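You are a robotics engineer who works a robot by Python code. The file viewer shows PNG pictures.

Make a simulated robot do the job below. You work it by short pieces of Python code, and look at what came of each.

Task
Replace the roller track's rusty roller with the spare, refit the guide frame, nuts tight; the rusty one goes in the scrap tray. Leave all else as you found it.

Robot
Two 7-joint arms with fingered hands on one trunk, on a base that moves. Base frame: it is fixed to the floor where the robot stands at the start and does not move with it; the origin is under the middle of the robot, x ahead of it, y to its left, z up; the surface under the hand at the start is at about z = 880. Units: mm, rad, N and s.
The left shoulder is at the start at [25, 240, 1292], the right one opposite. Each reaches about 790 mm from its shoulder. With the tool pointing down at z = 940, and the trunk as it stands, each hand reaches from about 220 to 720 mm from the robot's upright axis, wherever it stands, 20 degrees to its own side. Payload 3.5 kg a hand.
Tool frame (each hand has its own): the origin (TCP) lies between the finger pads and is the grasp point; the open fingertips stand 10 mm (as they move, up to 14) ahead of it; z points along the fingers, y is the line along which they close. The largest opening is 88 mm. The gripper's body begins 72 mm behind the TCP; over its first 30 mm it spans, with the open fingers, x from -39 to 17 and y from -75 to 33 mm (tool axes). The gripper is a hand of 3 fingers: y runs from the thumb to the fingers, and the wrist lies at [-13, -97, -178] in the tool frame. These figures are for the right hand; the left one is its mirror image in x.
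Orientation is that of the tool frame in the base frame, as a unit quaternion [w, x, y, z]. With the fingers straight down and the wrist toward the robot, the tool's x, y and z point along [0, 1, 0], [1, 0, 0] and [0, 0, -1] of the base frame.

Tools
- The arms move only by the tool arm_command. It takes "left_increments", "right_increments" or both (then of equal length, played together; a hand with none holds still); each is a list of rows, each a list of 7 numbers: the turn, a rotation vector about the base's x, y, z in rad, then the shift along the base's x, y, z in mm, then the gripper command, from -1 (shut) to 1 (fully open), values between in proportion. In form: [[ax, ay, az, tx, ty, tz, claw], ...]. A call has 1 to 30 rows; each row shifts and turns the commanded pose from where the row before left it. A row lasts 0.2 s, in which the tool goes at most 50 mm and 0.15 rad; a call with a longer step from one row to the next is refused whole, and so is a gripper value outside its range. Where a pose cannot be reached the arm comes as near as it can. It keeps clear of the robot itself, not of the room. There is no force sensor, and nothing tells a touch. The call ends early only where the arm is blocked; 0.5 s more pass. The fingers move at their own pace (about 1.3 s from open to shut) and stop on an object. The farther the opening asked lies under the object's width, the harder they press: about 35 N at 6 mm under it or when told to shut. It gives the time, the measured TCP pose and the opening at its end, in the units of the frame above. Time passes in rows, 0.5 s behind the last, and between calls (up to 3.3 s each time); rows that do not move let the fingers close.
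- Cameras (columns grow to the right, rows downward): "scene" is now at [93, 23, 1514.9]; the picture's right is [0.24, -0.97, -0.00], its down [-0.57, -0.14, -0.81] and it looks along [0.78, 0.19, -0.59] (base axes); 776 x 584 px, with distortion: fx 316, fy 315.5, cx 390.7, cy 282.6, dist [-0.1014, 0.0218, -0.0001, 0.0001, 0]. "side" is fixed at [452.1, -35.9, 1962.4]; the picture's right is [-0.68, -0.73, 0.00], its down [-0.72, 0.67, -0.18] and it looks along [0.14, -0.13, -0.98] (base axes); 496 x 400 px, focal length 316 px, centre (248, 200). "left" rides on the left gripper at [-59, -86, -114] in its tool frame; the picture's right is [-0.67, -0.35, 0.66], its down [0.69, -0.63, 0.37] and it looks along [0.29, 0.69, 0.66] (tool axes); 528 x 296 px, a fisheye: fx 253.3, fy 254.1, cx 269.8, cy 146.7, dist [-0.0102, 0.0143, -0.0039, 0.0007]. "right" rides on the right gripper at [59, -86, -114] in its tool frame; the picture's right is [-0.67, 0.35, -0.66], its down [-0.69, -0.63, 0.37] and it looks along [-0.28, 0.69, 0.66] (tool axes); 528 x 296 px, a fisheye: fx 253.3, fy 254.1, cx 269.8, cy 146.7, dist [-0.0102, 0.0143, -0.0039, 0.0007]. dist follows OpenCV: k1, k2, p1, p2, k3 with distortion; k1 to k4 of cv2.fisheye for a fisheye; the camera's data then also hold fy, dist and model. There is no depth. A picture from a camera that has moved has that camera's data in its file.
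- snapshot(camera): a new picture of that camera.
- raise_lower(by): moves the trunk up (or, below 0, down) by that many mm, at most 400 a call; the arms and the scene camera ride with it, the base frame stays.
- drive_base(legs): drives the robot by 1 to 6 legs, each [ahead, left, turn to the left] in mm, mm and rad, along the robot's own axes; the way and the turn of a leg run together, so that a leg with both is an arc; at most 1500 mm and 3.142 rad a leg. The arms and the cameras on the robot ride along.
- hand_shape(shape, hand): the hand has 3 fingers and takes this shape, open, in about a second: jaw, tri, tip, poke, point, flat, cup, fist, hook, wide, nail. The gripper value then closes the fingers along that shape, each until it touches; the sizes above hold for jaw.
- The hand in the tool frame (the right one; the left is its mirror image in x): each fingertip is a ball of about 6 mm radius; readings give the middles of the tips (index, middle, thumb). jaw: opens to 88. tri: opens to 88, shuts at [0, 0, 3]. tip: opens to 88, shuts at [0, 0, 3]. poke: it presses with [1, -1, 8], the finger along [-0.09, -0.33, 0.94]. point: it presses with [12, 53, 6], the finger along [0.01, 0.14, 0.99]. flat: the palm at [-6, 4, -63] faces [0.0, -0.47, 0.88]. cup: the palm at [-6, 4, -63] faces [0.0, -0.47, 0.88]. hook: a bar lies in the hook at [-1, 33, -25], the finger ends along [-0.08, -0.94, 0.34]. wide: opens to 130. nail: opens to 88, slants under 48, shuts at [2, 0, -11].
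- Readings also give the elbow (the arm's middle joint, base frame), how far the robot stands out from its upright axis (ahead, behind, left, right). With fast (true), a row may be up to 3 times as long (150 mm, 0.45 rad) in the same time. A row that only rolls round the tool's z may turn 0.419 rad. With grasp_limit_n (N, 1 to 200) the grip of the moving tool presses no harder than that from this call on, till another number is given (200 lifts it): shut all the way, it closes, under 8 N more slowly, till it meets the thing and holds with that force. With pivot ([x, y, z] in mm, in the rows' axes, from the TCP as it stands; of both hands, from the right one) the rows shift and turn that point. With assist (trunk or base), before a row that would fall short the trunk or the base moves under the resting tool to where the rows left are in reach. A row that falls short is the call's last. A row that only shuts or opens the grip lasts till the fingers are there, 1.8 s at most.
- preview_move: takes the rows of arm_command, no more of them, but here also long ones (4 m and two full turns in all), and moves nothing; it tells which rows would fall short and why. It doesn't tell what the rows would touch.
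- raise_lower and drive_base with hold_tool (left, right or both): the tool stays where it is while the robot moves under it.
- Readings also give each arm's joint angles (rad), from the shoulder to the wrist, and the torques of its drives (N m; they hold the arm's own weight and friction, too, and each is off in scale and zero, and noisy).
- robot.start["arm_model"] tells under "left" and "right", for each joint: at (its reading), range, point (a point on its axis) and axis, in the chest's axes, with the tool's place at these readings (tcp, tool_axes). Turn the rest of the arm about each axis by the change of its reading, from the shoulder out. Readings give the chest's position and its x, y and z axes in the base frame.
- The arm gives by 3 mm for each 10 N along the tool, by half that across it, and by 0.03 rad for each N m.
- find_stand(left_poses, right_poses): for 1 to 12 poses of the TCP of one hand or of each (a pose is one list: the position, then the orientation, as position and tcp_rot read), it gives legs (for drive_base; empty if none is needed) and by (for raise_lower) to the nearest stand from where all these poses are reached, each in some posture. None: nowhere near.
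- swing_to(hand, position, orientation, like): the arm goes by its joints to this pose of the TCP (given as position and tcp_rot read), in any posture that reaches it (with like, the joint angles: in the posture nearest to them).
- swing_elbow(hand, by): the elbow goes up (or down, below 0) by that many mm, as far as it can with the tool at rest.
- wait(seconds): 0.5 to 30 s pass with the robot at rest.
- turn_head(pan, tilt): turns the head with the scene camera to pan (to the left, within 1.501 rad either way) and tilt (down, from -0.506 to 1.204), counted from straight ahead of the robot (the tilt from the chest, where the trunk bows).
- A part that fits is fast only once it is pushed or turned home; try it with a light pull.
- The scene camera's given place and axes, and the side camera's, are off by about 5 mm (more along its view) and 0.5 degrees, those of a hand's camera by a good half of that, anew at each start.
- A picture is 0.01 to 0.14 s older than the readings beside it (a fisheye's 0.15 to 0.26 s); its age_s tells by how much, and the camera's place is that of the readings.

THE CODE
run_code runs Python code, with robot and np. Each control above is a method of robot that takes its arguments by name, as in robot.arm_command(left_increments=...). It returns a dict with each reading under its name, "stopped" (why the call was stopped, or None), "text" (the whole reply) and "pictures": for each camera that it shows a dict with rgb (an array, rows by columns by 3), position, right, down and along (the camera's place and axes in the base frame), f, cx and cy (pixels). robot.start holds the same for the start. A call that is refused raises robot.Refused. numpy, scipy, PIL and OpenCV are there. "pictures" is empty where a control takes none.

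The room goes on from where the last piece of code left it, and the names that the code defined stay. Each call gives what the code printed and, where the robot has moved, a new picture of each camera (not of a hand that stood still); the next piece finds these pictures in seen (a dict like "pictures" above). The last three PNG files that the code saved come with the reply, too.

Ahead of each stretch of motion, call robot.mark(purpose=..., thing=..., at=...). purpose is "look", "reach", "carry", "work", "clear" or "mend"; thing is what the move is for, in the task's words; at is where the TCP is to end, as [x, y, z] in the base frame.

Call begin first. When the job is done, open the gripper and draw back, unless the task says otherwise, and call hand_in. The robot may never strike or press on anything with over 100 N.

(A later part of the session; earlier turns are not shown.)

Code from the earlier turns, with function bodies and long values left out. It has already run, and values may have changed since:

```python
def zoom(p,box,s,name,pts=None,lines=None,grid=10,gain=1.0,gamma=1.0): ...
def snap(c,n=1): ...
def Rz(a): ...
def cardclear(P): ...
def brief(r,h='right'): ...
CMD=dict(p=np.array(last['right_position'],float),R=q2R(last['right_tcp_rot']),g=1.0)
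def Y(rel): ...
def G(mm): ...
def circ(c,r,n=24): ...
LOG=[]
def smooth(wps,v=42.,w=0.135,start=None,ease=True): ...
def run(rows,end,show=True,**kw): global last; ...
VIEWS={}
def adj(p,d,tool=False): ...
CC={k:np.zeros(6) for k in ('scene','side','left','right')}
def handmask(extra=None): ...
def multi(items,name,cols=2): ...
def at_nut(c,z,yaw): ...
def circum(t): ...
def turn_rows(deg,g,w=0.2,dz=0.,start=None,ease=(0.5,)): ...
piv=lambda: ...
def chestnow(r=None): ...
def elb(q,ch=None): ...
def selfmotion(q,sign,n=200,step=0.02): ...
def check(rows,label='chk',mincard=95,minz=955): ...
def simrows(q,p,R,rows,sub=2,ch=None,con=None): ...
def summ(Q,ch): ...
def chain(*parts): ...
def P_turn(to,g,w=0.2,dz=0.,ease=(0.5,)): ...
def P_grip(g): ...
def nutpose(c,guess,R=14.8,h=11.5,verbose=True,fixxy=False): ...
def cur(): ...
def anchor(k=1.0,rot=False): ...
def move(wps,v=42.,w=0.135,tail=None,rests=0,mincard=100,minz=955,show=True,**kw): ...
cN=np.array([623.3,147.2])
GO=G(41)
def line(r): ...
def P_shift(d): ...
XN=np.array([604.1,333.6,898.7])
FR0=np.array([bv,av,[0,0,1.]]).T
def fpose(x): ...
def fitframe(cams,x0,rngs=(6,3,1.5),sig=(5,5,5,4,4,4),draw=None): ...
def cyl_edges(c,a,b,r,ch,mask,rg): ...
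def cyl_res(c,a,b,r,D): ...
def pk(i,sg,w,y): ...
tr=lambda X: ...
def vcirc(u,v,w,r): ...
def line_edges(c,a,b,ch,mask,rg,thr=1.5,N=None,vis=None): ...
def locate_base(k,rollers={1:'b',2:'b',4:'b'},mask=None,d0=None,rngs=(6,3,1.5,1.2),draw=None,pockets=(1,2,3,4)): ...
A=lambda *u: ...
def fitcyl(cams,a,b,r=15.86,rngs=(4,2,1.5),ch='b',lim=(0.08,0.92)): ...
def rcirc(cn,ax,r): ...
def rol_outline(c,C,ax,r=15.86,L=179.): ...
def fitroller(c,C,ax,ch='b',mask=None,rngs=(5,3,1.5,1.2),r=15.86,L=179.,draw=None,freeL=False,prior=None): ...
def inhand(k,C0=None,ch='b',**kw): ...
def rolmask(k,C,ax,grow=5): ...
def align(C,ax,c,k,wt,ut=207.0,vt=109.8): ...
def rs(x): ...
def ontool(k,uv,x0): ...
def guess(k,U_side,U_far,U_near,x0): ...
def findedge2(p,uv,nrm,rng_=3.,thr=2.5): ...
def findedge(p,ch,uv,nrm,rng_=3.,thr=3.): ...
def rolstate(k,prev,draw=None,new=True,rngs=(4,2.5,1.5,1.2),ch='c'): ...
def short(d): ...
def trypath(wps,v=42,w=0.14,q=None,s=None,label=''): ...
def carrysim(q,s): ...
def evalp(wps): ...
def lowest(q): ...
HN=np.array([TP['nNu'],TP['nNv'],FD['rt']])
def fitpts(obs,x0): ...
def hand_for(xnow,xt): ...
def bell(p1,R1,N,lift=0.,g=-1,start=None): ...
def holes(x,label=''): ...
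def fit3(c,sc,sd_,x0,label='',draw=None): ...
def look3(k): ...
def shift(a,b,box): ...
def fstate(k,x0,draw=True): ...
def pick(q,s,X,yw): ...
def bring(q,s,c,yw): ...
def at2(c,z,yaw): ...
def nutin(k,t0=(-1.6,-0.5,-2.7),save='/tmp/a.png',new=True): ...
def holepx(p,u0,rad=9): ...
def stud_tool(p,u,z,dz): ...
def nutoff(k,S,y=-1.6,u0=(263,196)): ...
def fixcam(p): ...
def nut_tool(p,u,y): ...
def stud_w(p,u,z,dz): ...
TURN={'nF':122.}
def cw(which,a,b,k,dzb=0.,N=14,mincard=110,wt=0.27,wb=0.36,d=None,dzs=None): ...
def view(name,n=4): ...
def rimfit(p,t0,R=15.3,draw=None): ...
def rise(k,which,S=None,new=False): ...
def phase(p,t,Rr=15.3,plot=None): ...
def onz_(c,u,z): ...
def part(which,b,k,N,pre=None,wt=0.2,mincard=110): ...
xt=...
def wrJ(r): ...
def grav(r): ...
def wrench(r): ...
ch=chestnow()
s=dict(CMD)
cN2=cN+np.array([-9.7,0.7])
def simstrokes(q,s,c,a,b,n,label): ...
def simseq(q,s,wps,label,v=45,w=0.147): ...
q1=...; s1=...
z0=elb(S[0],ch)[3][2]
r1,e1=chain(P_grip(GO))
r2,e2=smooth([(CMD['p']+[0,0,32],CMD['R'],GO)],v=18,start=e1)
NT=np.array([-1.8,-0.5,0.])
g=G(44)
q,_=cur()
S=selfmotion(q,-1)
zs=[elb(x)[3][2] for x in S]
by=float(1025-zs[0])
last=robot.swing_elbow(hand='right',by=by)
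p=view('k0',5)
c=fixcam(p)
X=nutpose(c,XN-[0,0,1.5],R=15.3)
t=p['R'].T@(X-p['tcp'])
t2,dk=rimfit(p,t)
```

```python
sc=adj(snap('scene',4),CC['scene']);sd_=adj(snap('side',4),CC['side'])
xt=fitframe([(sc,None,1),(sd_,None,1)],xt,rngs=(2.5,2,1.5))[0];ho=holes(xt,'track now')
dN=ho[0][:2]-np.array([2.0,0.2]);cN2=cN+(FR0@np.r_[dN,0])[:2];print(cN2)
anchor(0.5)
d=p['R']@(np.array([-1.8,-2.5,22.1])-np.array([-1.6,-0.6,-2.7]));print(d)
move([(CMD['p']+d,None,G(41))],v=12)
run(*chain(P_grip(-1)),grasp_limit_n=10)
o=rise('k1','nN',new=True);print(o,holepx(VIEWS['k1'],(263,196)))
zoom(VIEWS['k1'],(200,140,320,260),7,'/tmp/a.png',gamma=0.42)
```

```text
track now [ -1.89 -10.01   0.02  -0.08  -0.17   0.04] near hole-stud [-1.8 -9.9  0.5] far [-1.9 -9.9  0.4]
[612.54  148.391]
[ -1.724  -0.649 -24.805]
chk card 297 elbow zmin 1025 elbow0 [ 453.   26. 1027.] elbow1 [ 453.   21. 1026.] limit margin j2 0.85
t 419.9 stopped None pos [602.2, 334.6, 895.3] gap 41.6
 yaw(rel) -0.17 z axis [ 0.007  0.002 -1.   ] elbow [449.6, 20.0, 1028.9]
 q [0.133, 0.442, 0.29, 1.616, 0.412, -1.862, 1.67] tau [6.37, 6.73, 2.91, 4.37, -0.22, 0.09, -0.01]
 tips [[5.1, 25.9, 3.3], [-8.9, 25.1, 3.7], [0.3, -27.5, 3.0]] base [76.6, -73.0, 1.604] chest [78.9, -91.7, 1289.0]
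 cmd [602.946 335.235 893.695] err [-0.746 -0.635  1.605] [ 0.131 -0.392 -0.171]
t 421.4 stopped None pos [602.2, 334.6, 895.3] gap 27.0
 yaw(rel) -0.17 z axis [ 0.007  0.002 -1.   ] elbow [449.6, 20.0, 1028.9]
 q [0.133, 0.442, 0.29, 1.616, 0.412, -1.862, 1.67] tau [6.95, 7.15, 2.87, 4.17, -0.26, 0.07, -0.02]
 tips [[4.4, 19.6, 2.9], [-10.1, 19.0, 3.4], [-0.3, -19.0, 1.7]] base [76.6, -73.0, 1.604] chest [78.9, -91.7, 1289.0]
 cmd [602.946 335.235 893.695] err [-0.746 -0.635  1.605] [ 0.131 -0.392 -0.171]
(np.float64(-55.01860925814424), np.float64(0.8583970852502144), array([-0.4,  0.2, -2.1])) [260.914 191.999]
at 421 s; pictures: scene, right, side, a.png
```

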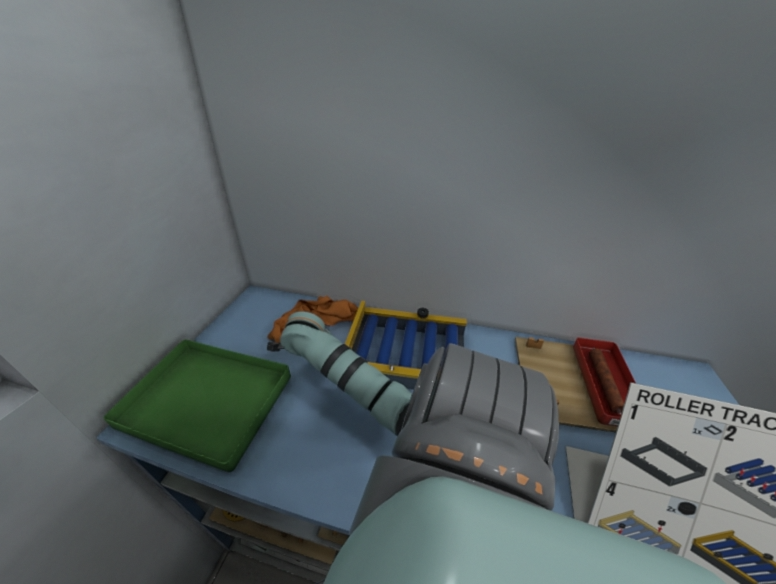

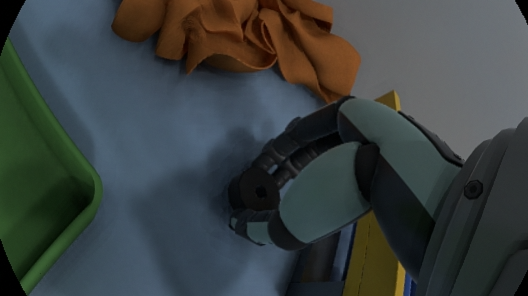

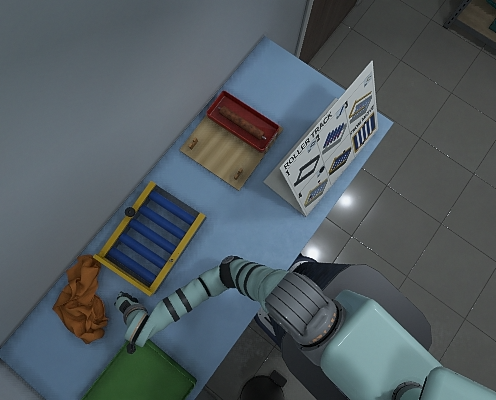

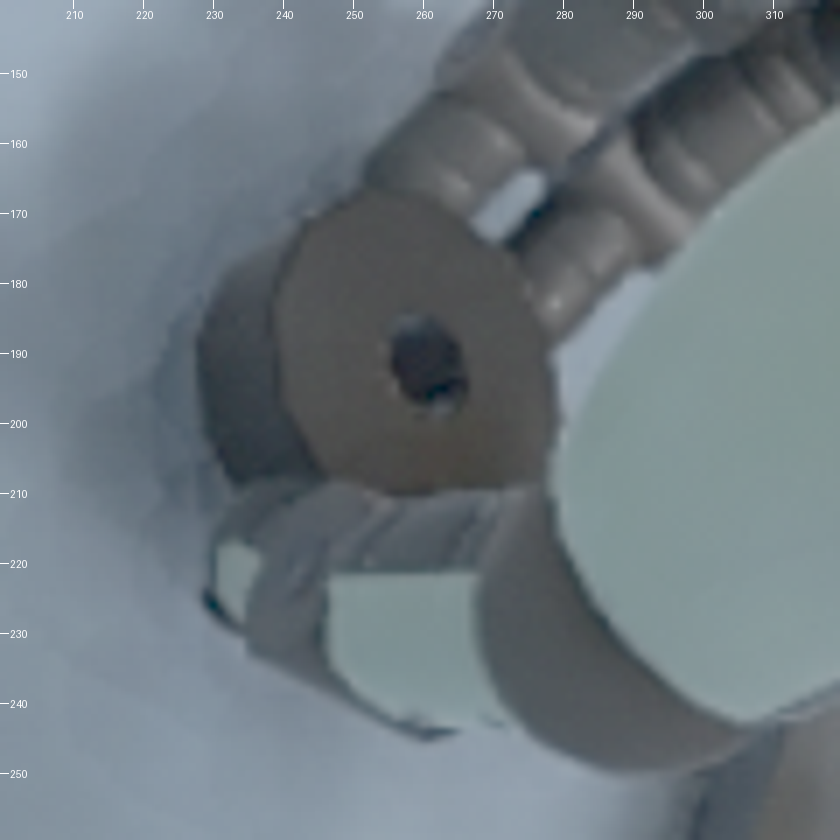

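```python
NT=np.array([-1.5,0.,0.])
tg=at_nut(cN2,971,18)
robot.mark(purpose='carry',thing='nut for the near stud',at=[float(tg[0]),float(tg[1]),954.])
move([(CMD['p']+[0,0,6],Y(0),-1),(CMD['p']+[0,0,48],Y(0),-1),((603,312,986),Y(2),-1),((610,178,987),Y(15),-1),(tg,Y(18),-1)],v=36,w=0.14,mincard=115)
last=robot.wait(seconds=0.5)
o=rise('k2','nN',new=True);p=VIEWS['k2'];print(o,holepx(p,(263,196)),circum(p['tips']),cardclear(elb(cur()[0])))
c=fixcam(p);S=np.r_[cN2,934.56-1.4]
zoom(c,(205,165,295,235),12,'/tmp/a.png',gamma=0.5,lines=[circ(S,4),circ(S,5),circ(S+[0,0,14.5],4)],grid=5)
```

```text
chk card 132 elbow zmin 1014 elbow0 [ 451.   23. 1025.] elbow1 [ 440. -158. 1034.] limit margin j4 0.22
t 423.8 stopped None pos [610.9, 149.1, 973.3] gap 26.3
 yaw(rel) 17.55 z axis [ 0.003  0.001 -1.   ] elbow [435.9, -153.5, 1036.4]
 q [-0.414, 0.353, 0.675, 2.292, 0.836, -1.881, 1.199] tau [-0.4, 6.76, 3.47, 3.36, -0.09, 0.11, 0.03]
 tips [[4.4, 19.6, 2.9], [-9.5, 18.5, 2.9], [-0.3, -19.0, 1.7]] base [76.6, -73.0, 1.604] chest [78.6, -94.0, 1289.3]
 cmd [611.739 149.659 971.   ] err [-0.839 -0.559  2.3  ] [ 0.045 -0.156 -0.454]
(np.float64(27.070003144168254), np.float64(1.0482055081949666), array([ 1.8, -3.6, -6. ])) [259.873 191.795] (array([-1.097,  0.683]), np.float64(19.69923311014867)) 132.72016614352881
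at 424 s; pictures: scene, right, side, a.png
```

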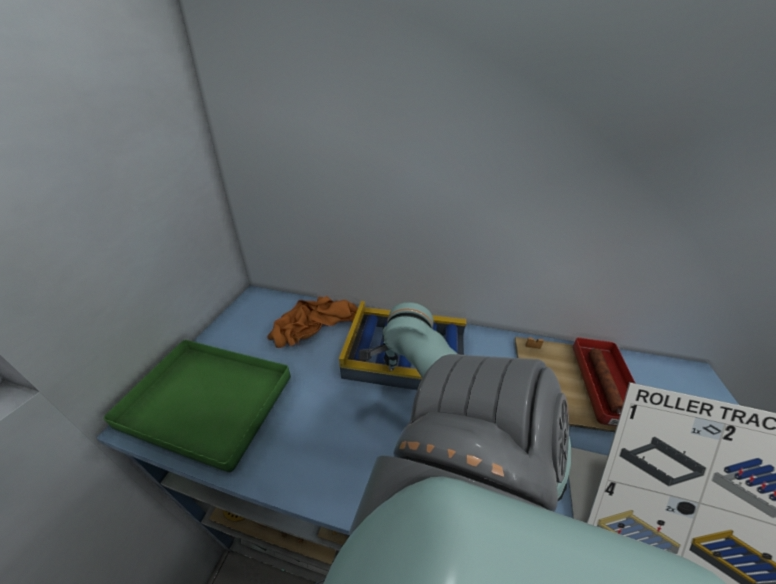

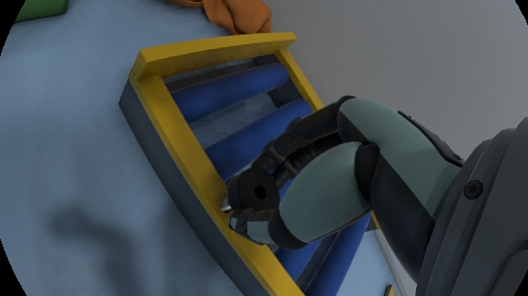

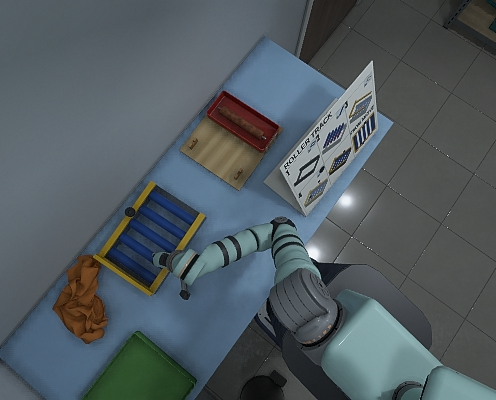

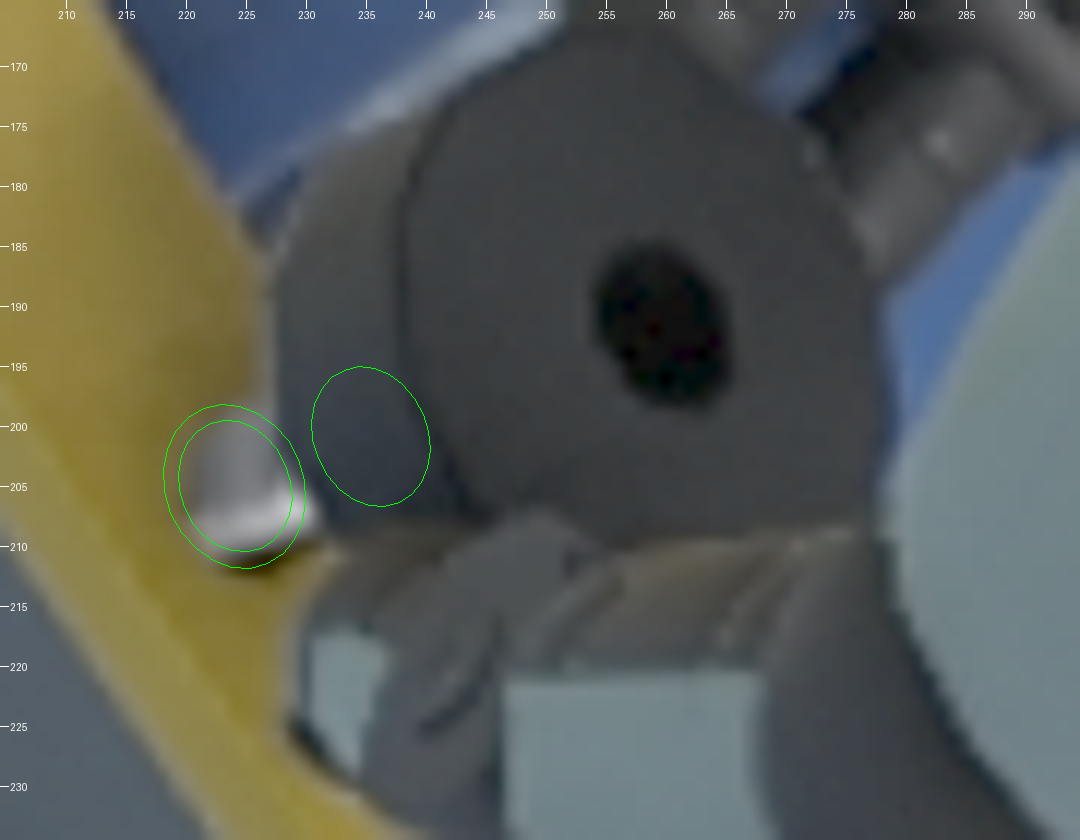

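```python
for dz in(0.5,1.4,2.3): print(dz,stud_w(p,(224.8,204.8),934.56,dz).round(2))
# camera height from the frame's edges in its new place
c=fixcam(p);xh,sd=fitframe([(c,handmask([(215,160),(290,160),(290,245),(215,245)]),1)],xt,rngs=(4,3,2,1.5),sig=(5,5,5,.3,.3,.3),draw=(0,(60,10,400,296),3.5,'/tmp/a.png'));ho_=holes(xh,'hand');print(sd.round(2))
O,R=fpose(xh);print('hole by hand cam',(O+R@HN).round(2))
for y in(-0.3,0.4,1.1): nutoff('k2',stud_w(p,(224.8,204.8),934.56,1.4)[:2],y,(260,192))
```

```text
0.5 [612.53 148.37 934.06]
1.4 [613.14 148.35 933.16]
2.3 [613.75 148.32 932.26]
hand [ -2.69 -10.82   0.12   0.04   0.07   0.17] near hole-stud [ -2.4 -10.5  -0.1] far [ -3.  -10.3  -0. ]
[0.37 0.52 0.61 0.15 0.19 0.11]
hole by hand cam [612.52 147.31 934.46]
k2 hole px [259.9 191.8] tool [-0.4 -0.3 -1.8] nut top z 975.3 stud-nut [ 2.27 -0.07] tips [[4.4, 19.6, 2.9], [-9.5, 18.5, 2.9], [-0.3, -19.0, 1.7]]
k2 hole px [259.9 191.8] tool [-0.9  0.4 -0.9] nut top z 974.4 stud-nut [ 1.42 -0.04] tips [[4.4, 19.6, 2.9], [-9.5, 18.5, 2.9], [-0.3, -19.0, 1.7]]
k2 hole px [259.9 191.8] tool [-1.3  1.1  0. ] nut top z 973.5 stud-nut [ 0.57 -0.01] tips [[4.4, 19.6, 2.9], [-9.5, 18.5, 2.9], [-0.3, -19.0, 1.7]]
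at 424 s; pictures: a.png
```

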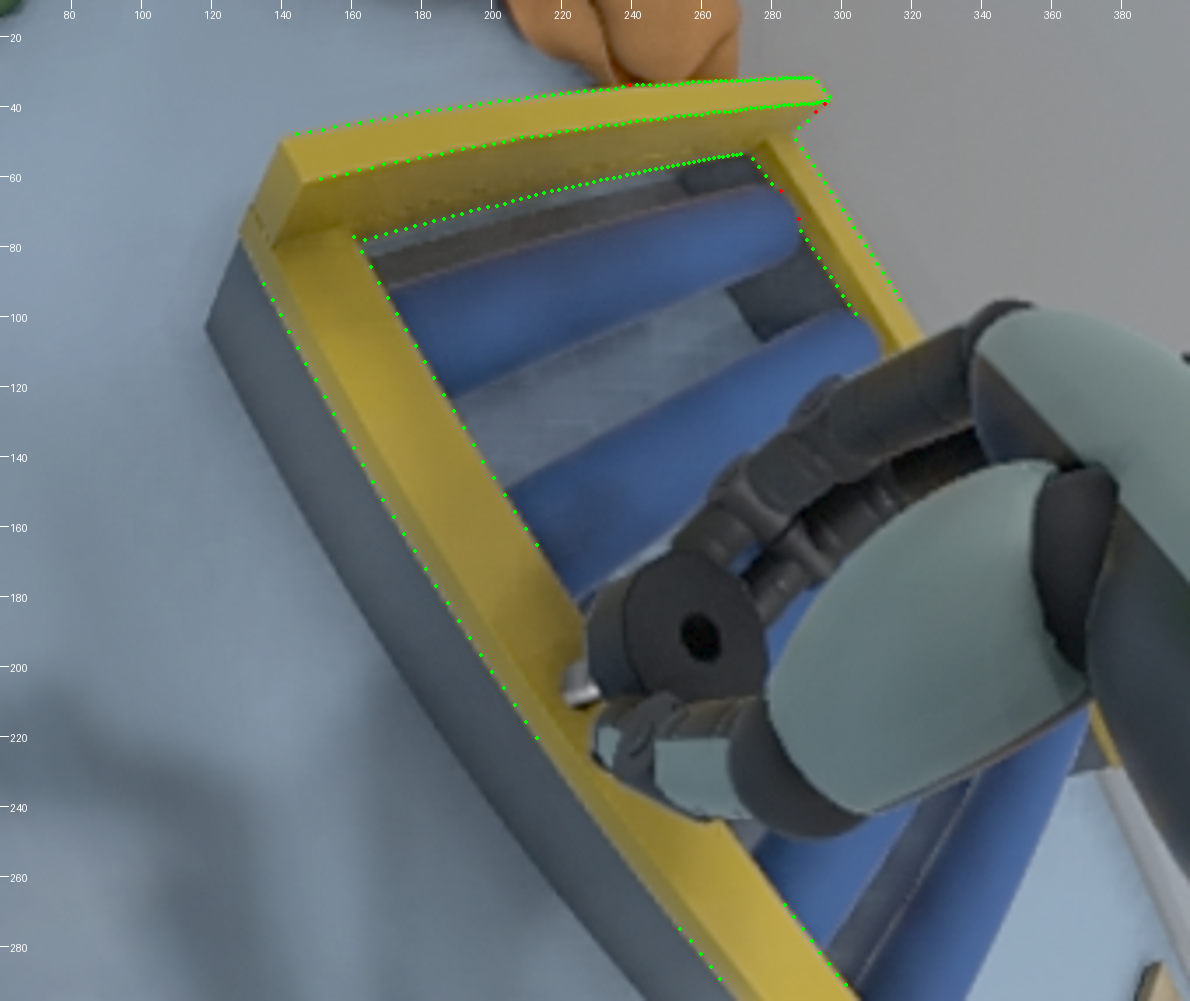

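```python
SN=np.array([612.6,148.35]);d=nutoff('k2',SN,0.2,(260,192))
rows=[[0,0,0,float(d[0]),float(d[1]),-3,-1],[0,0,0,0,0,-3.5,-1],[0,0,0,0,0,-2,-1],[0,0,0,0,0,-2,-1],[0,0,0,0,0,-2,-1]]
run(rows,dict(p=CMD['p']+np.sum([r[3:6] for r in rows],0),R=CMD['R'],g=-1));print(wrench(last))
p=view('k3',5);d=nutoff('k3',SN,0.2,(260,192))
multi([(VIEWS[k],(205,155,295,235),7,dict(gamma=0.45)) for k in('k2','k3')],'/tmp/a.png')
```

```text
k2 hole px [259.9 191.8] tool [-0.7  0.2 -1.2] nut top z 974.7 stud-nut [ 1.12 -0.05] tips [[4.4, 19.6, 2.9], [-9.5, 18.5, 2.9], [-0.3, -19.0, 1.7]]
t 425.6 stopped None pos [612.8, 149.8, 960.9] gap 26.3
 yaw(rel) 17.39 z axis [ 0.003  0.001 -1.   ] elbow [429.0, -162.7, 1035.3]
 q [-0.422, 0.342, 0.656, 2.264, 0.791, -1.82, 1.173] tau [-0.4, 6.82, 3.39, 3.43, -0.18, 0.27, -0.04]
 tips [[4.4, 19.6, 2.9], [-9.5, 18.5, 2.9], [-0.3, -19.0, 1.7]] base [76.6, -73.0, 1.604] chest [79.4, -94.3, 1290.7]
 cmd [612.857 149.611 958.5  ] err [-0.057  0.189  2.4  ] [ 0.045 -0.156 -0.61 ]
[ 0.1   0.82 -0.03 -0.05]
k3 hole px [259.8 191.8] tool [-0.7  0.2 -1.1] nut top z 962.0 stud-nut [-0.79 -0.94] tips [[4.4, 19.6, 2.9], [-9.5, 18.5, 2.9], [-0.3, -19.0, 1.7]]
at 426 s; pictures: scene, right, side, t.png, a.png
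```

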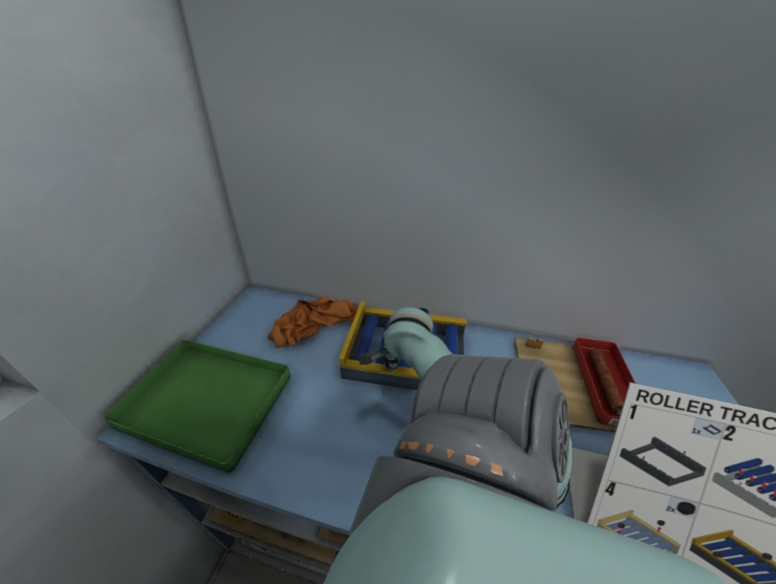

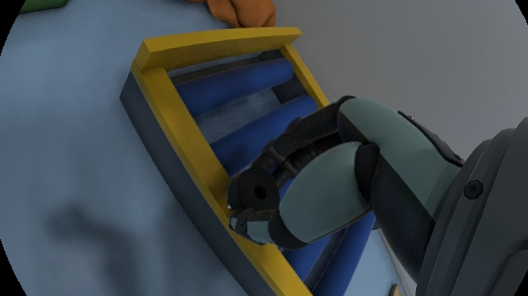

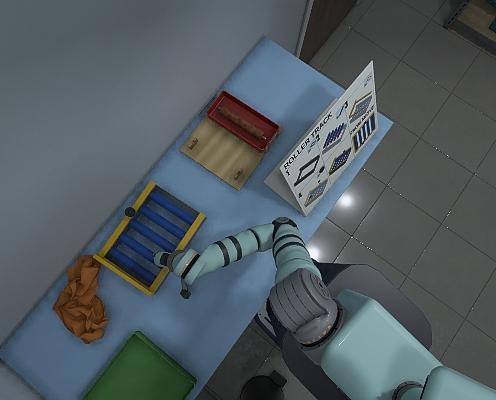

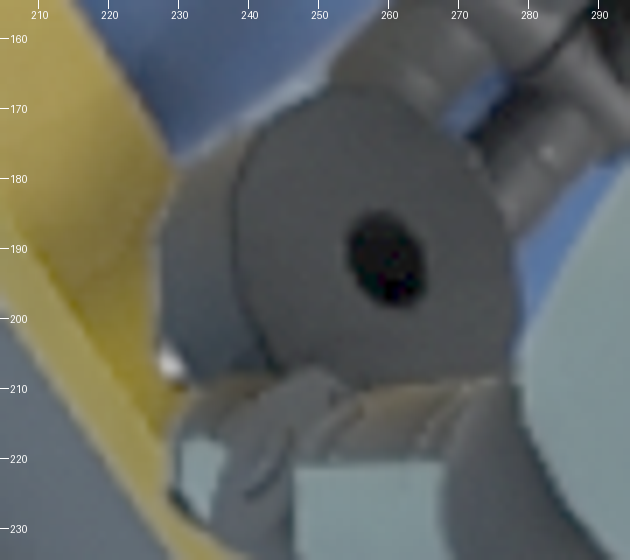

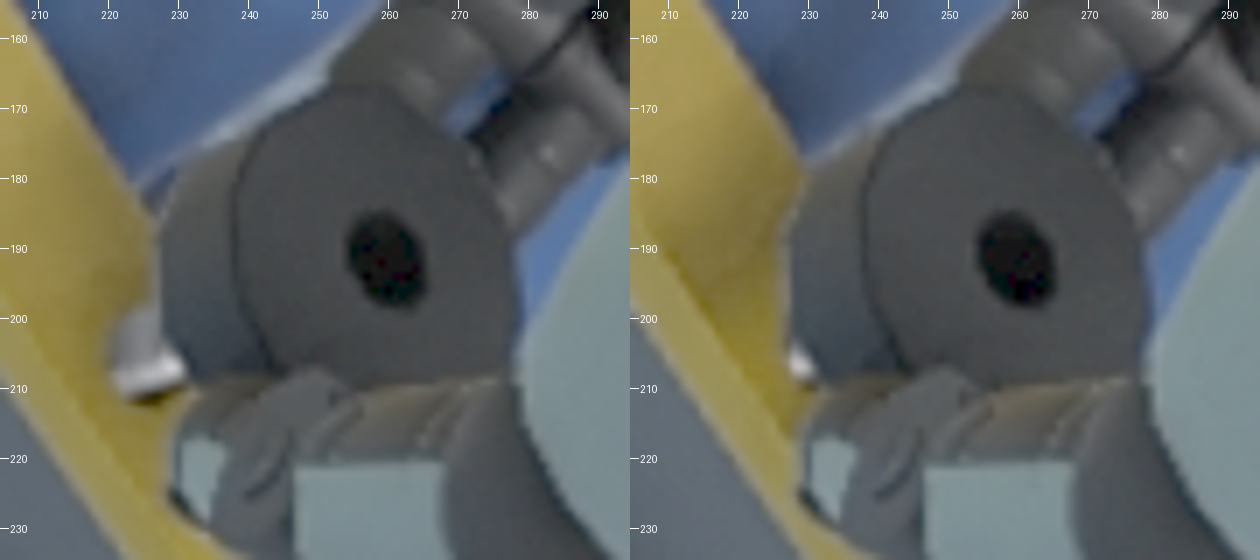

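```python
rows=[[0,0,0,-0.6,-0.7,-2.5,-1],[0,0,0,0,0,-2.3,-1],[0,0,0,0,0,-1.7,-1]]
run(rows,dict(p=CMD['p']+np.sum([r[3:6] for r in rows],0),R=CMD['R'],g=-1));print(wrench(last))
p=view('k4',4);d=nutoff('k4',SN,0.2,(261,192))
assert (p['tcp']+p['R']@nut_tool(p,holepx(p,(261,192)),0.2))[2]<959.5
NT=np.array([-1.2,0.2,0.]);TURN['nN']=110.
robot.mark(purpose='work',thing='nut on the near stud',at=[float(x) for x in at_nut(SN,949,-92)])
rows,end=chain(P_turn(-92,-1,0.24,dz=-0.4));check(rows,mincard=115);r=run(rows,end,pivot=piv(),grasp_limit_n=12);print(wrench(last))
print(rise('k5','nN',new=True))
multi([(VIEWS[k],(205,155,295,235),7,dict(gamma=0.45)) for k in('k4','k5')],'/tmp/a.png')
```

```text
t 426.3 stopped None pos [610.9, 148.3, 955.4] gap 26.3
 yaw(rel) 17.55 z axis [ 0.004  0.003 -1.   ] elbow [432.6, -160.3, 1033.9]
 q [-0.429, 0.333, 0.646, 2.255, 0.77, -1.791, 1.161] tau [-1.08, 5.83, 2.94, 2.61, -0.1, 0.14, -0.02]
 tips [[4.4, 19.6, 2.9], [-9.5, 18.5, 2.9], [-0.3, -19.0, 1.7]] base [76.6, -73.0, 1.604] chest [79.5, -94.0, 1290.7]
 cmd [612.257 148.911 952.   ] err [-1.357 -0.611  3.4  ] [ 0.145 -0.211 -0.454]
[-0.16 -0.54  0.02  0.  ]
k4 hole px [259.9 191.5] tool [-0.5  0.2 -1.5] nut top z 956.9 stud-nut [1.21 0.37] tips [[4.4, 19.6, 2.9], [-9.5, 18.5, 2.9], [-0.3, -19.0, 1.7]]
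chk card 146 elbow zmin 991 elbow0 [ 422. -148. 1023.] elbow1 [ 333.  128. 1040.] limit margin j6 0.21
t 428.5 stopped None pos [611.0, 148.1, 954.9] gap 25.4
 yaw(rel) -92.24 z axis [-0.003 -0.006 -1.   ] elbow [331.1, 136.9, 1042.0]
 q [0.597, 0.024, 1.262, 1.785, -0.188, -2.599, 2.477] tau [7.05, 6.82, -1.64, 3.63, -0.83, -0.34, 0.12]
 tips [[5.5, 18.0, 3.1], [-8.3, 16.8, 2.5], [-0.9, -20.1, 2.2]] base [76.5, -73.0, 1.604] chest [78.5, -91.9, 1290.2]
 cmd [614.197 148.455 951.6  ] err [-3.197 -0.355  3.3  ] [-0.367  0.191 -0.24 ]
[ 1.65  3.07 -0.13  0.06]
(np.float64(6.077589268182805), np.float64(1.2631378628392493), array([ 0.5, -1.3, -3.6]))
at 428 s; pictures: scene, right, side, t.png, a.png
```

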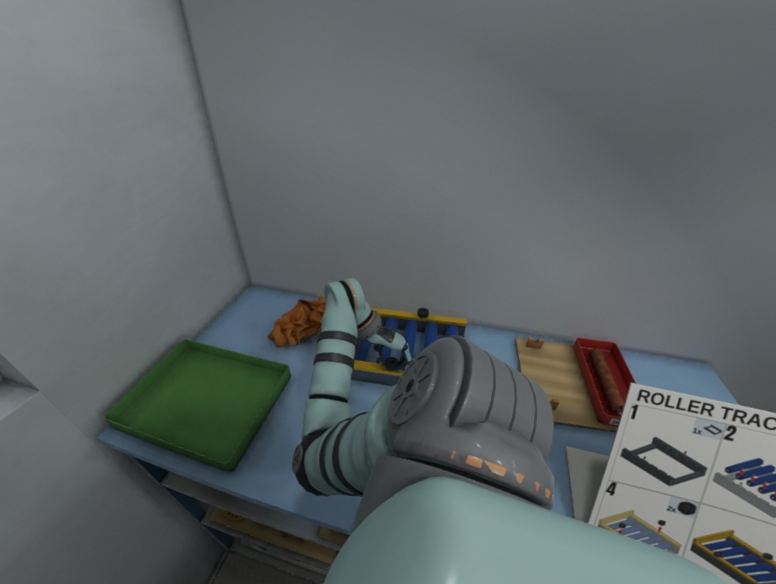

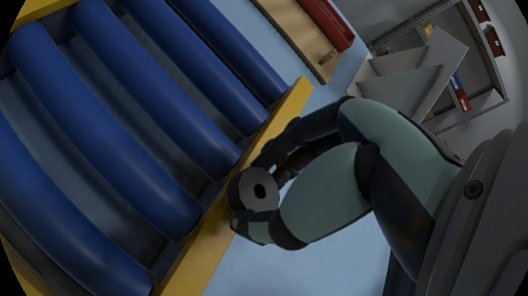

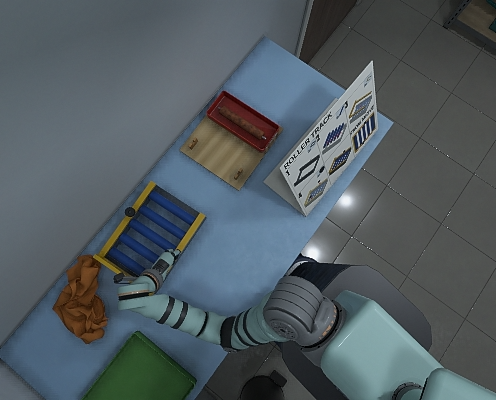

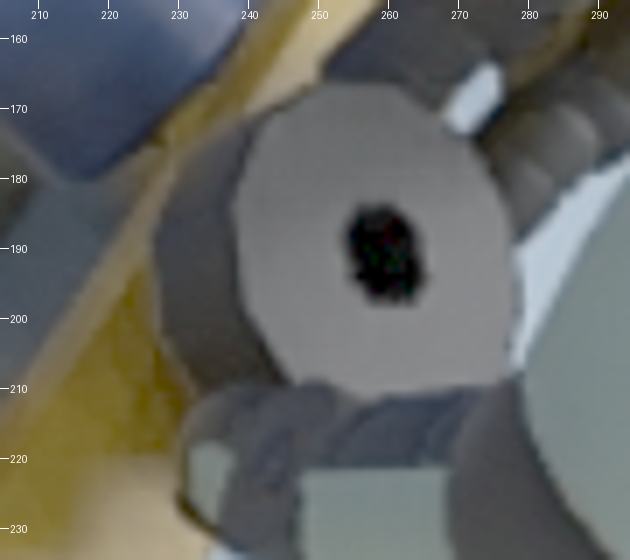

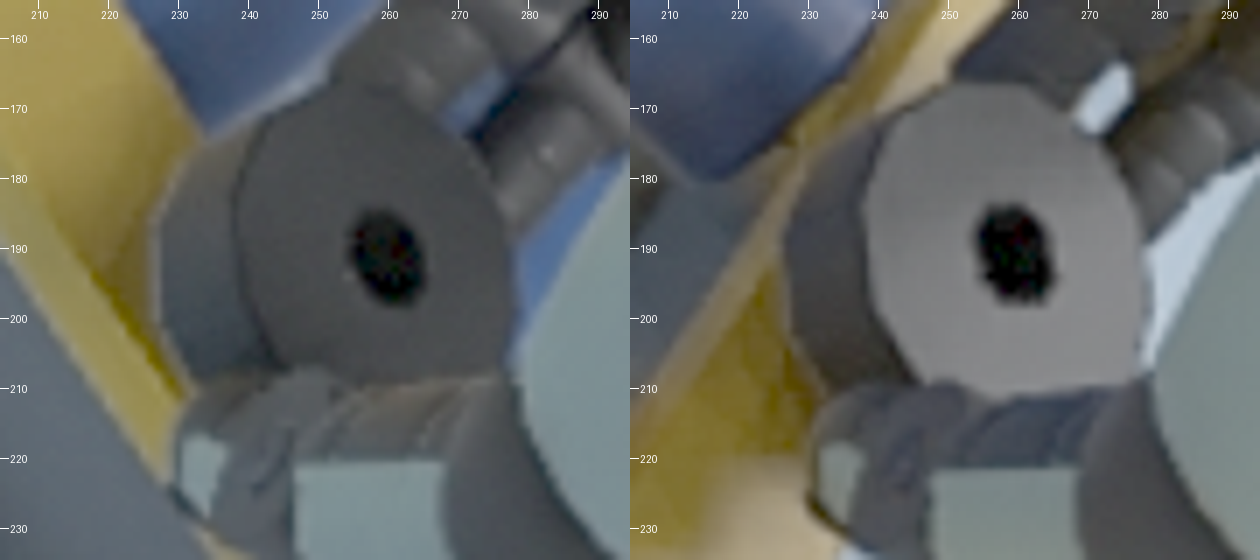

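```python
def cw(which,a,b,k,dzb=0.,N=14,mincard=115,wt=0.27,wb=0.36,d=None,dzs=None):
    dzs=-1.25*(a-b)/360 if dzs is None else dzs
    parts=[P_grip(GO)]+([P_shift(d)] if d is not None else [])+[P_turn(a,GO,wb,dz=dzb),P_grip(-1),P_turn(b,-1,wt,dz=dzs)]
    rows,end=chain(*parts);check(rows,mincard=mincard,label='  chk');r=run(rows,end,show=False,pivot=piv(),grasp_limit_n=N);TURN[which]+=a-b
    print(k,'turned',TURN[which],line(r),r['right_fingertips'],r['right_joint angles'][5:])
    o=rise(k,which,new=True);print('    rise %.2f dark %.2f'%o[:2],'nut in tool',o[2],'wrench',wrench(r));return o
NTn=np.array([-3.2,0.3,0]);d=CMD['R']@(NT-NTn);NT=NTn;ks=[]
for i,k in enumerate(['k6','k7','k8']):
    o=cw('nN',24,-92,k,d=d if i==0 else None);ks.append(k)
    if last['stopped'] or abs(o[2][0]+2.5)>3.5 or abs(o[2][1])>4: break
multi([(VIEWS[k],(215,160,295,230),6,dict(gamma=0.45)) for k in ks],'/tmp/a.png',3)
```

```text
chk card 116 elbow zmin 991 elbow0 [ 330.  134. 1043.] elbow1 [ 336.  129. 1040.] limit margin j6 0.20
k6 turned 226.0 t 435 err [-0.2  0.2  1.3] yaw -92.8 gap 24.3 elbow [ 331.  137. 1046.] tau567 [-0.63, -0.69, -0.05] [[4.9, 17.3, 2.4], [-9.1, 18.1, 4.4], [1.1, -19.6, 2.0]] [-2.566, 2.459]
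    rise 4.58 dark 1.27 nut in tool [-2.7 -1.  -4.5] wrench [-2.75  1.53 -0.05  0.03]
  chk card 114 elbow zmin 991 elbow0 [ 330.  137. 1045.] elbow1 [ 336.  128. 1040.] limit margin j6 0.20
Traceback (most recent call last):
  File "code170", line 9, in <module>
    o=cw('nN',24,-92,k,d=d if i==0 else None);ks.append(k)
  File "code170", line 4, in cw
    rows,end=chain(*parts);check(rows,mincard=mincard,label='  chk');r=run(rows,end,show=False,pivot=piv(),grasp_limit_n=N);TURN[which]+=a-b
                           ~~~~~^^^^^^^^^^^^^^^^^^^^^^^^^^^^^^^^^^^^
  File "code34", line 5, in check
    assert min(cardclear(P) for P in Ps)>mincard and min(P[3][2] for P in Ps)>minz,'elbow'
           ^^^^^^^^^^^^^^^^^^^^^^^^^^^^^^^^^^^^^^^^^^^^^^^^^^^^^^^^^^^^^^^^^^^^^^^
AssertionError: elbow
at 435 s; pictures: scene, side
```

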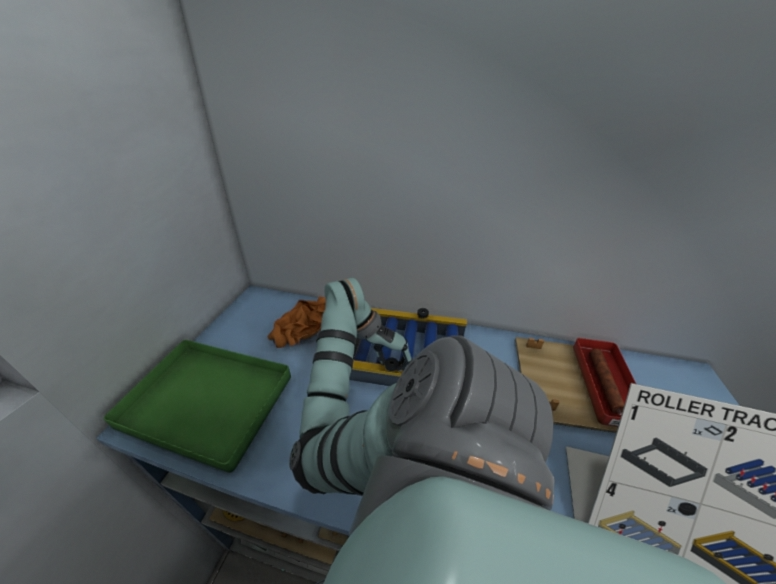

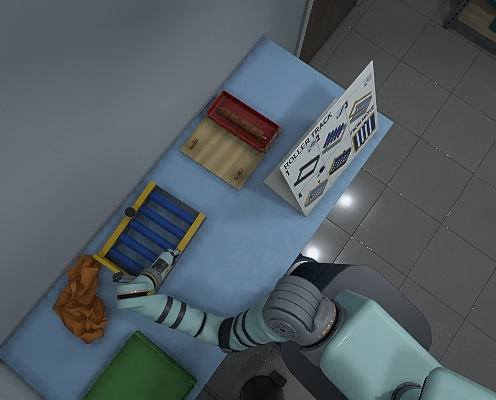

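```python
ks=[]
for i,k in enumerate(['k7','k8','k9','k10','k11']):
    o=cw('nN',21,-94,k,mincard=108,dzb=0.6 if i==0 else 0.);ks.append(k)
    if last['stopped'] or abs(o[2][0]+2.5)>3.5 or abs(o[2][1])>4 or wrench(last)[3]>0.2: break
multi([(VIEWS[k],(215,160,295,230),6,dict(gamma=0.45)) for k in ks],'/tmp/a.png',3)
```

```text
chk card 120 elbow zmin 991 elbow0 [ 330.  137. 1045.] elbow1 [ 336.  133. 1043.] limit margin j6 0.20
k7 turned 341.0 t 441 err [-0.3  0.4  1.5] yaw -94.4 gap 25.3 elbow [ 329.  138. 1050.] tau567 [-1.02, -0.7, 0.07] [[4.9, 17.3, 2.4], [-8.9, 18.0, 2.4], [0.4, -19.6, 2.2]] [-2.562, 2.471]
    rise 4.48 dark 1.21 nut in tool [-2.7 -1.2 -4. ] wrench [-0.47  3.93 -0.15  0.07]
  chk card 120 elbow zmin 990 elbow0 [ 331.  141. 1047.] elbow1 [ 336.  133. 1041.] limit margin j6 0.21
k8 turned 456.0 t 447 err [-0.2  0.   2. ] yaw -94.7 gap 23.3 elbow [ 332.  143. 1047.] tau567 [-1.06, -0.44, 0.19] [[4.9, 17.3, 2.4], [-9.8, 17.4, 2.7], [0.1, -20.3, 1.6]] [-2.557, 2.468]
    rise 3.00 dark 1.31 nut in tool [-2.8 -0.5 -2.4] wrench [ 1.87  4.21 -0.17  0.13]
  chk card 126 elbow zmin 990 elbow0 [ 331.  142. 1048.] elbow1 [ 336.  134. 1043.] limit margin j6 0.21
k9 turned 571.0 t 453 err [-1.8 -0.1  2.2] yaw -94.4 gap 24.0 elbow [ 327.  142. 1050.] tau567 [-0.99, -0.23, 0.16] [[4.5, 17.0, 2.6], [-10.3, 18.2, 3.3], [-1.6, -19.1, 3.1]] [-2.545, 2.454]
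    rise 2.60 dark 1.28 nut in tool [-2.3 -0.4 -2.2] wrench [ 3.44  4.14 -0.18  0.03]
  chk card 122 elbow zmin 990 elbow0 [ 329.  142. 1048.] elbow1 [ 336.  132. 1041.] limit margin j6 0.20
k10 turned 686.0 t 459 err [0.2 0.4 3.6] yaw -94.5 gap 23.4 elbow [ 330.  142. 1050.] tau567 [-0.85, -0.79, -0.03] [[4.2, 16.7, 3.4], [-9.6, 17.7, 3.3], [0.4, -18.4, 2.7]] [-2.545, 2.454]
    rise 3.89 dark 1.27 nut in tool [-3.4 -0.9 -2.5] wrench [-2.24  2.89 -0.1   0.02]
  chk card 124 elbow zmin 990 elbow0 [ 331.  144. 1049.] elbow1 [ 337.  134. 1043.] limit margin j6 0.21
k11 turned 801.0 t 466 err [-0.5 -0.3  3.6] yaw -94.5 gap 24.0 elbow [ 330.  142. 1049.] tau567 [-1.09, -0.62, 0.09] [[6.2, 17.4, 3.3], [-9.6, 17.7, 3.3], [-1.4, -19.9, 3.3]] [-2.56, 2.475]
    rise 3.17 dark 1.27 nut in tool [-2.4 -0.6 -2.2] wrench [ 0.77  4.49 -0.18  0.04]
at 466 s; pictures: scene, side, t.png, a.png
```

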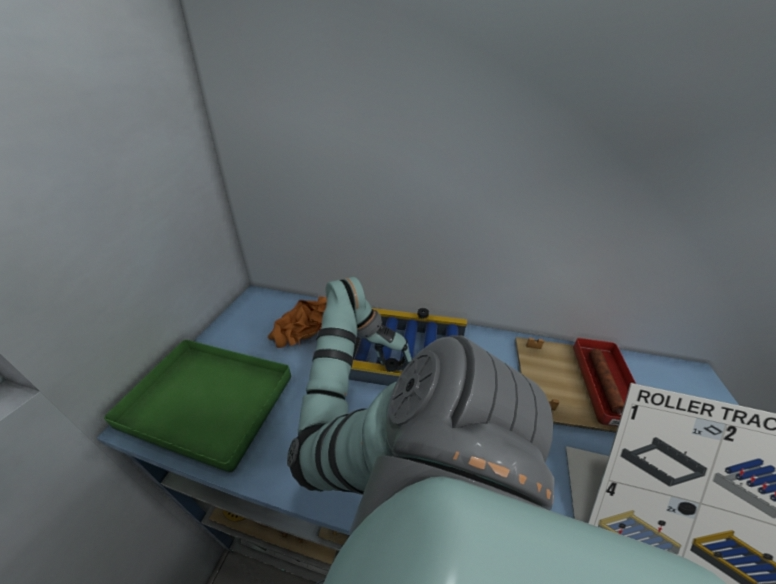

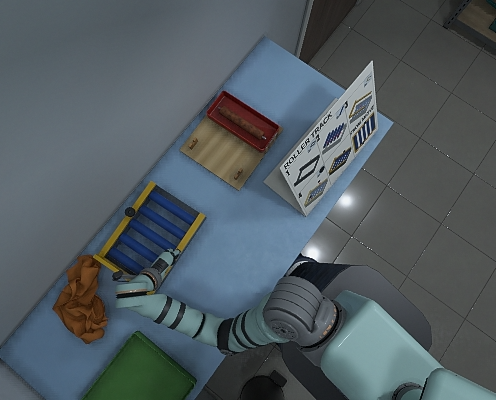

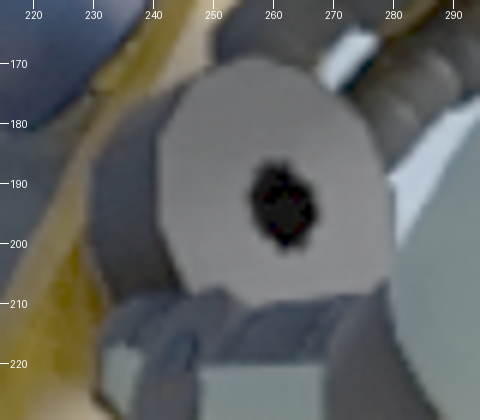

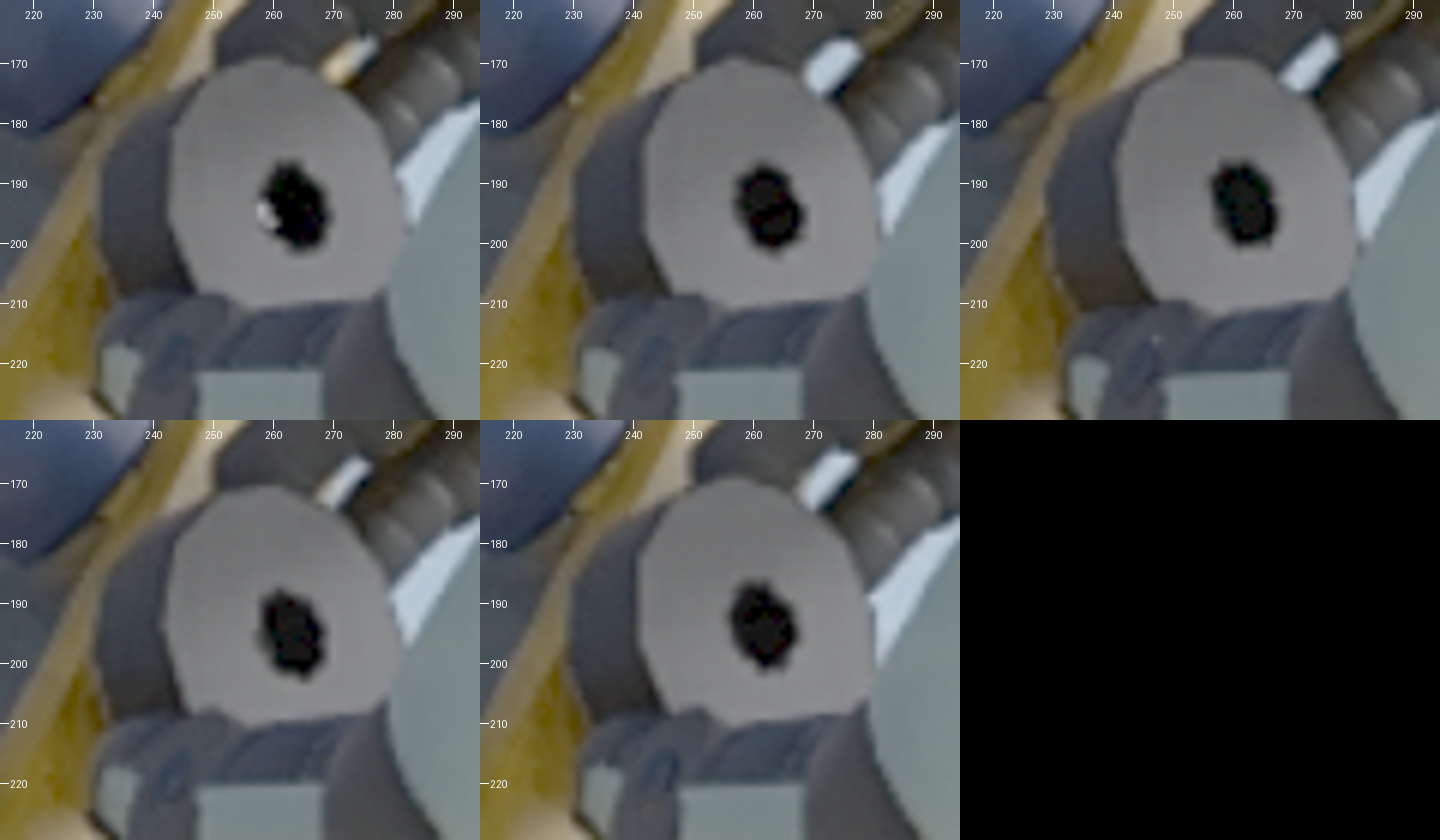

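```python
MK=handmask([(215,160),(290,160),(290,245),(215,245)])
def rise2(k,H_=HN,draw=None):
    p=VIEWS[k];c=fixcam(p);xh,sd=fitframe([(c,MK,1)],xt,rngs=(4,3,2,1.5),sig=(2,5,5,.3,.3,.3),draw=draw);O,R=fpose(xh);h=O+R@H_
    u=holepx(p,(262,194));t,dk=rimfit(p,nut_tool(p,u,circum(p['tips'])[0][1]-0.3));X=p['tcp']+p['R']@t
    o=c['position'];d=X-o;av_=R[:,1];s_=((h-o)@av_)/(d@av_);Y_=o+d*s_      # cut with the rail's middle plane
    return round(Y_[2]-h[2]-17.7,2),round(X[2]-h[2]-17.7,2),xh[:3].round(1),(R.T@(Y_-h)).round(1)
for k in ['k5','k6','k7','k8','k9','k10','k11']: print(k,rise2(k,draw=(0,(0,0,400,296),3,'/tmp/a.png') if k=='k11' else None))
multi([(VIEWS[k],(250,182,274,206),12,dict(gamma=0.4,gain=2,grid=0)) for k in ['k5','k6','k7','k8','k9','k10','k11']],'/tmp/b.png',4)
```

```text
k5 (np.float64(3.29), np.float64(5.41), array([ 2.2, -9. ,  0.3]), array([-2.4, -0. , 21. ]))
k6 (np.float64(-0.7), np.float64(5.58), array([ -1.2, -11.2,   0.2]), array([ 2.9, -0. , 17. ]))
k7 (np.float64(2.22), np.float64(4.38), array([ 3.4, -6.2,  0.3]), array([-2.7,  0. , 19.9]))
k8 (np.float64(-0.56), np.float64(3.58), array([ -0.2, -10.3,   0.4]), array([ 0.7, -0. , 17.1]))
k9 (np.float64(4.43), np.float64(3.56), array([-1.1, -8. , -1.5]), array([-1.6,  0. , 22.1]))
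k10 (np.float64(4.27), np.float64(3.29), array([-2.7, -7.5, -0.7]), array([-1.1,  0. , 22. ]))
k11 (np.float64(-2.64), np.float64(21.47), array([ 37.4, -22.6,  -2.3]), array([-22.5,   0. ,  15.4]))
at 466 s; pictures: a.png, t.png, b.png
```

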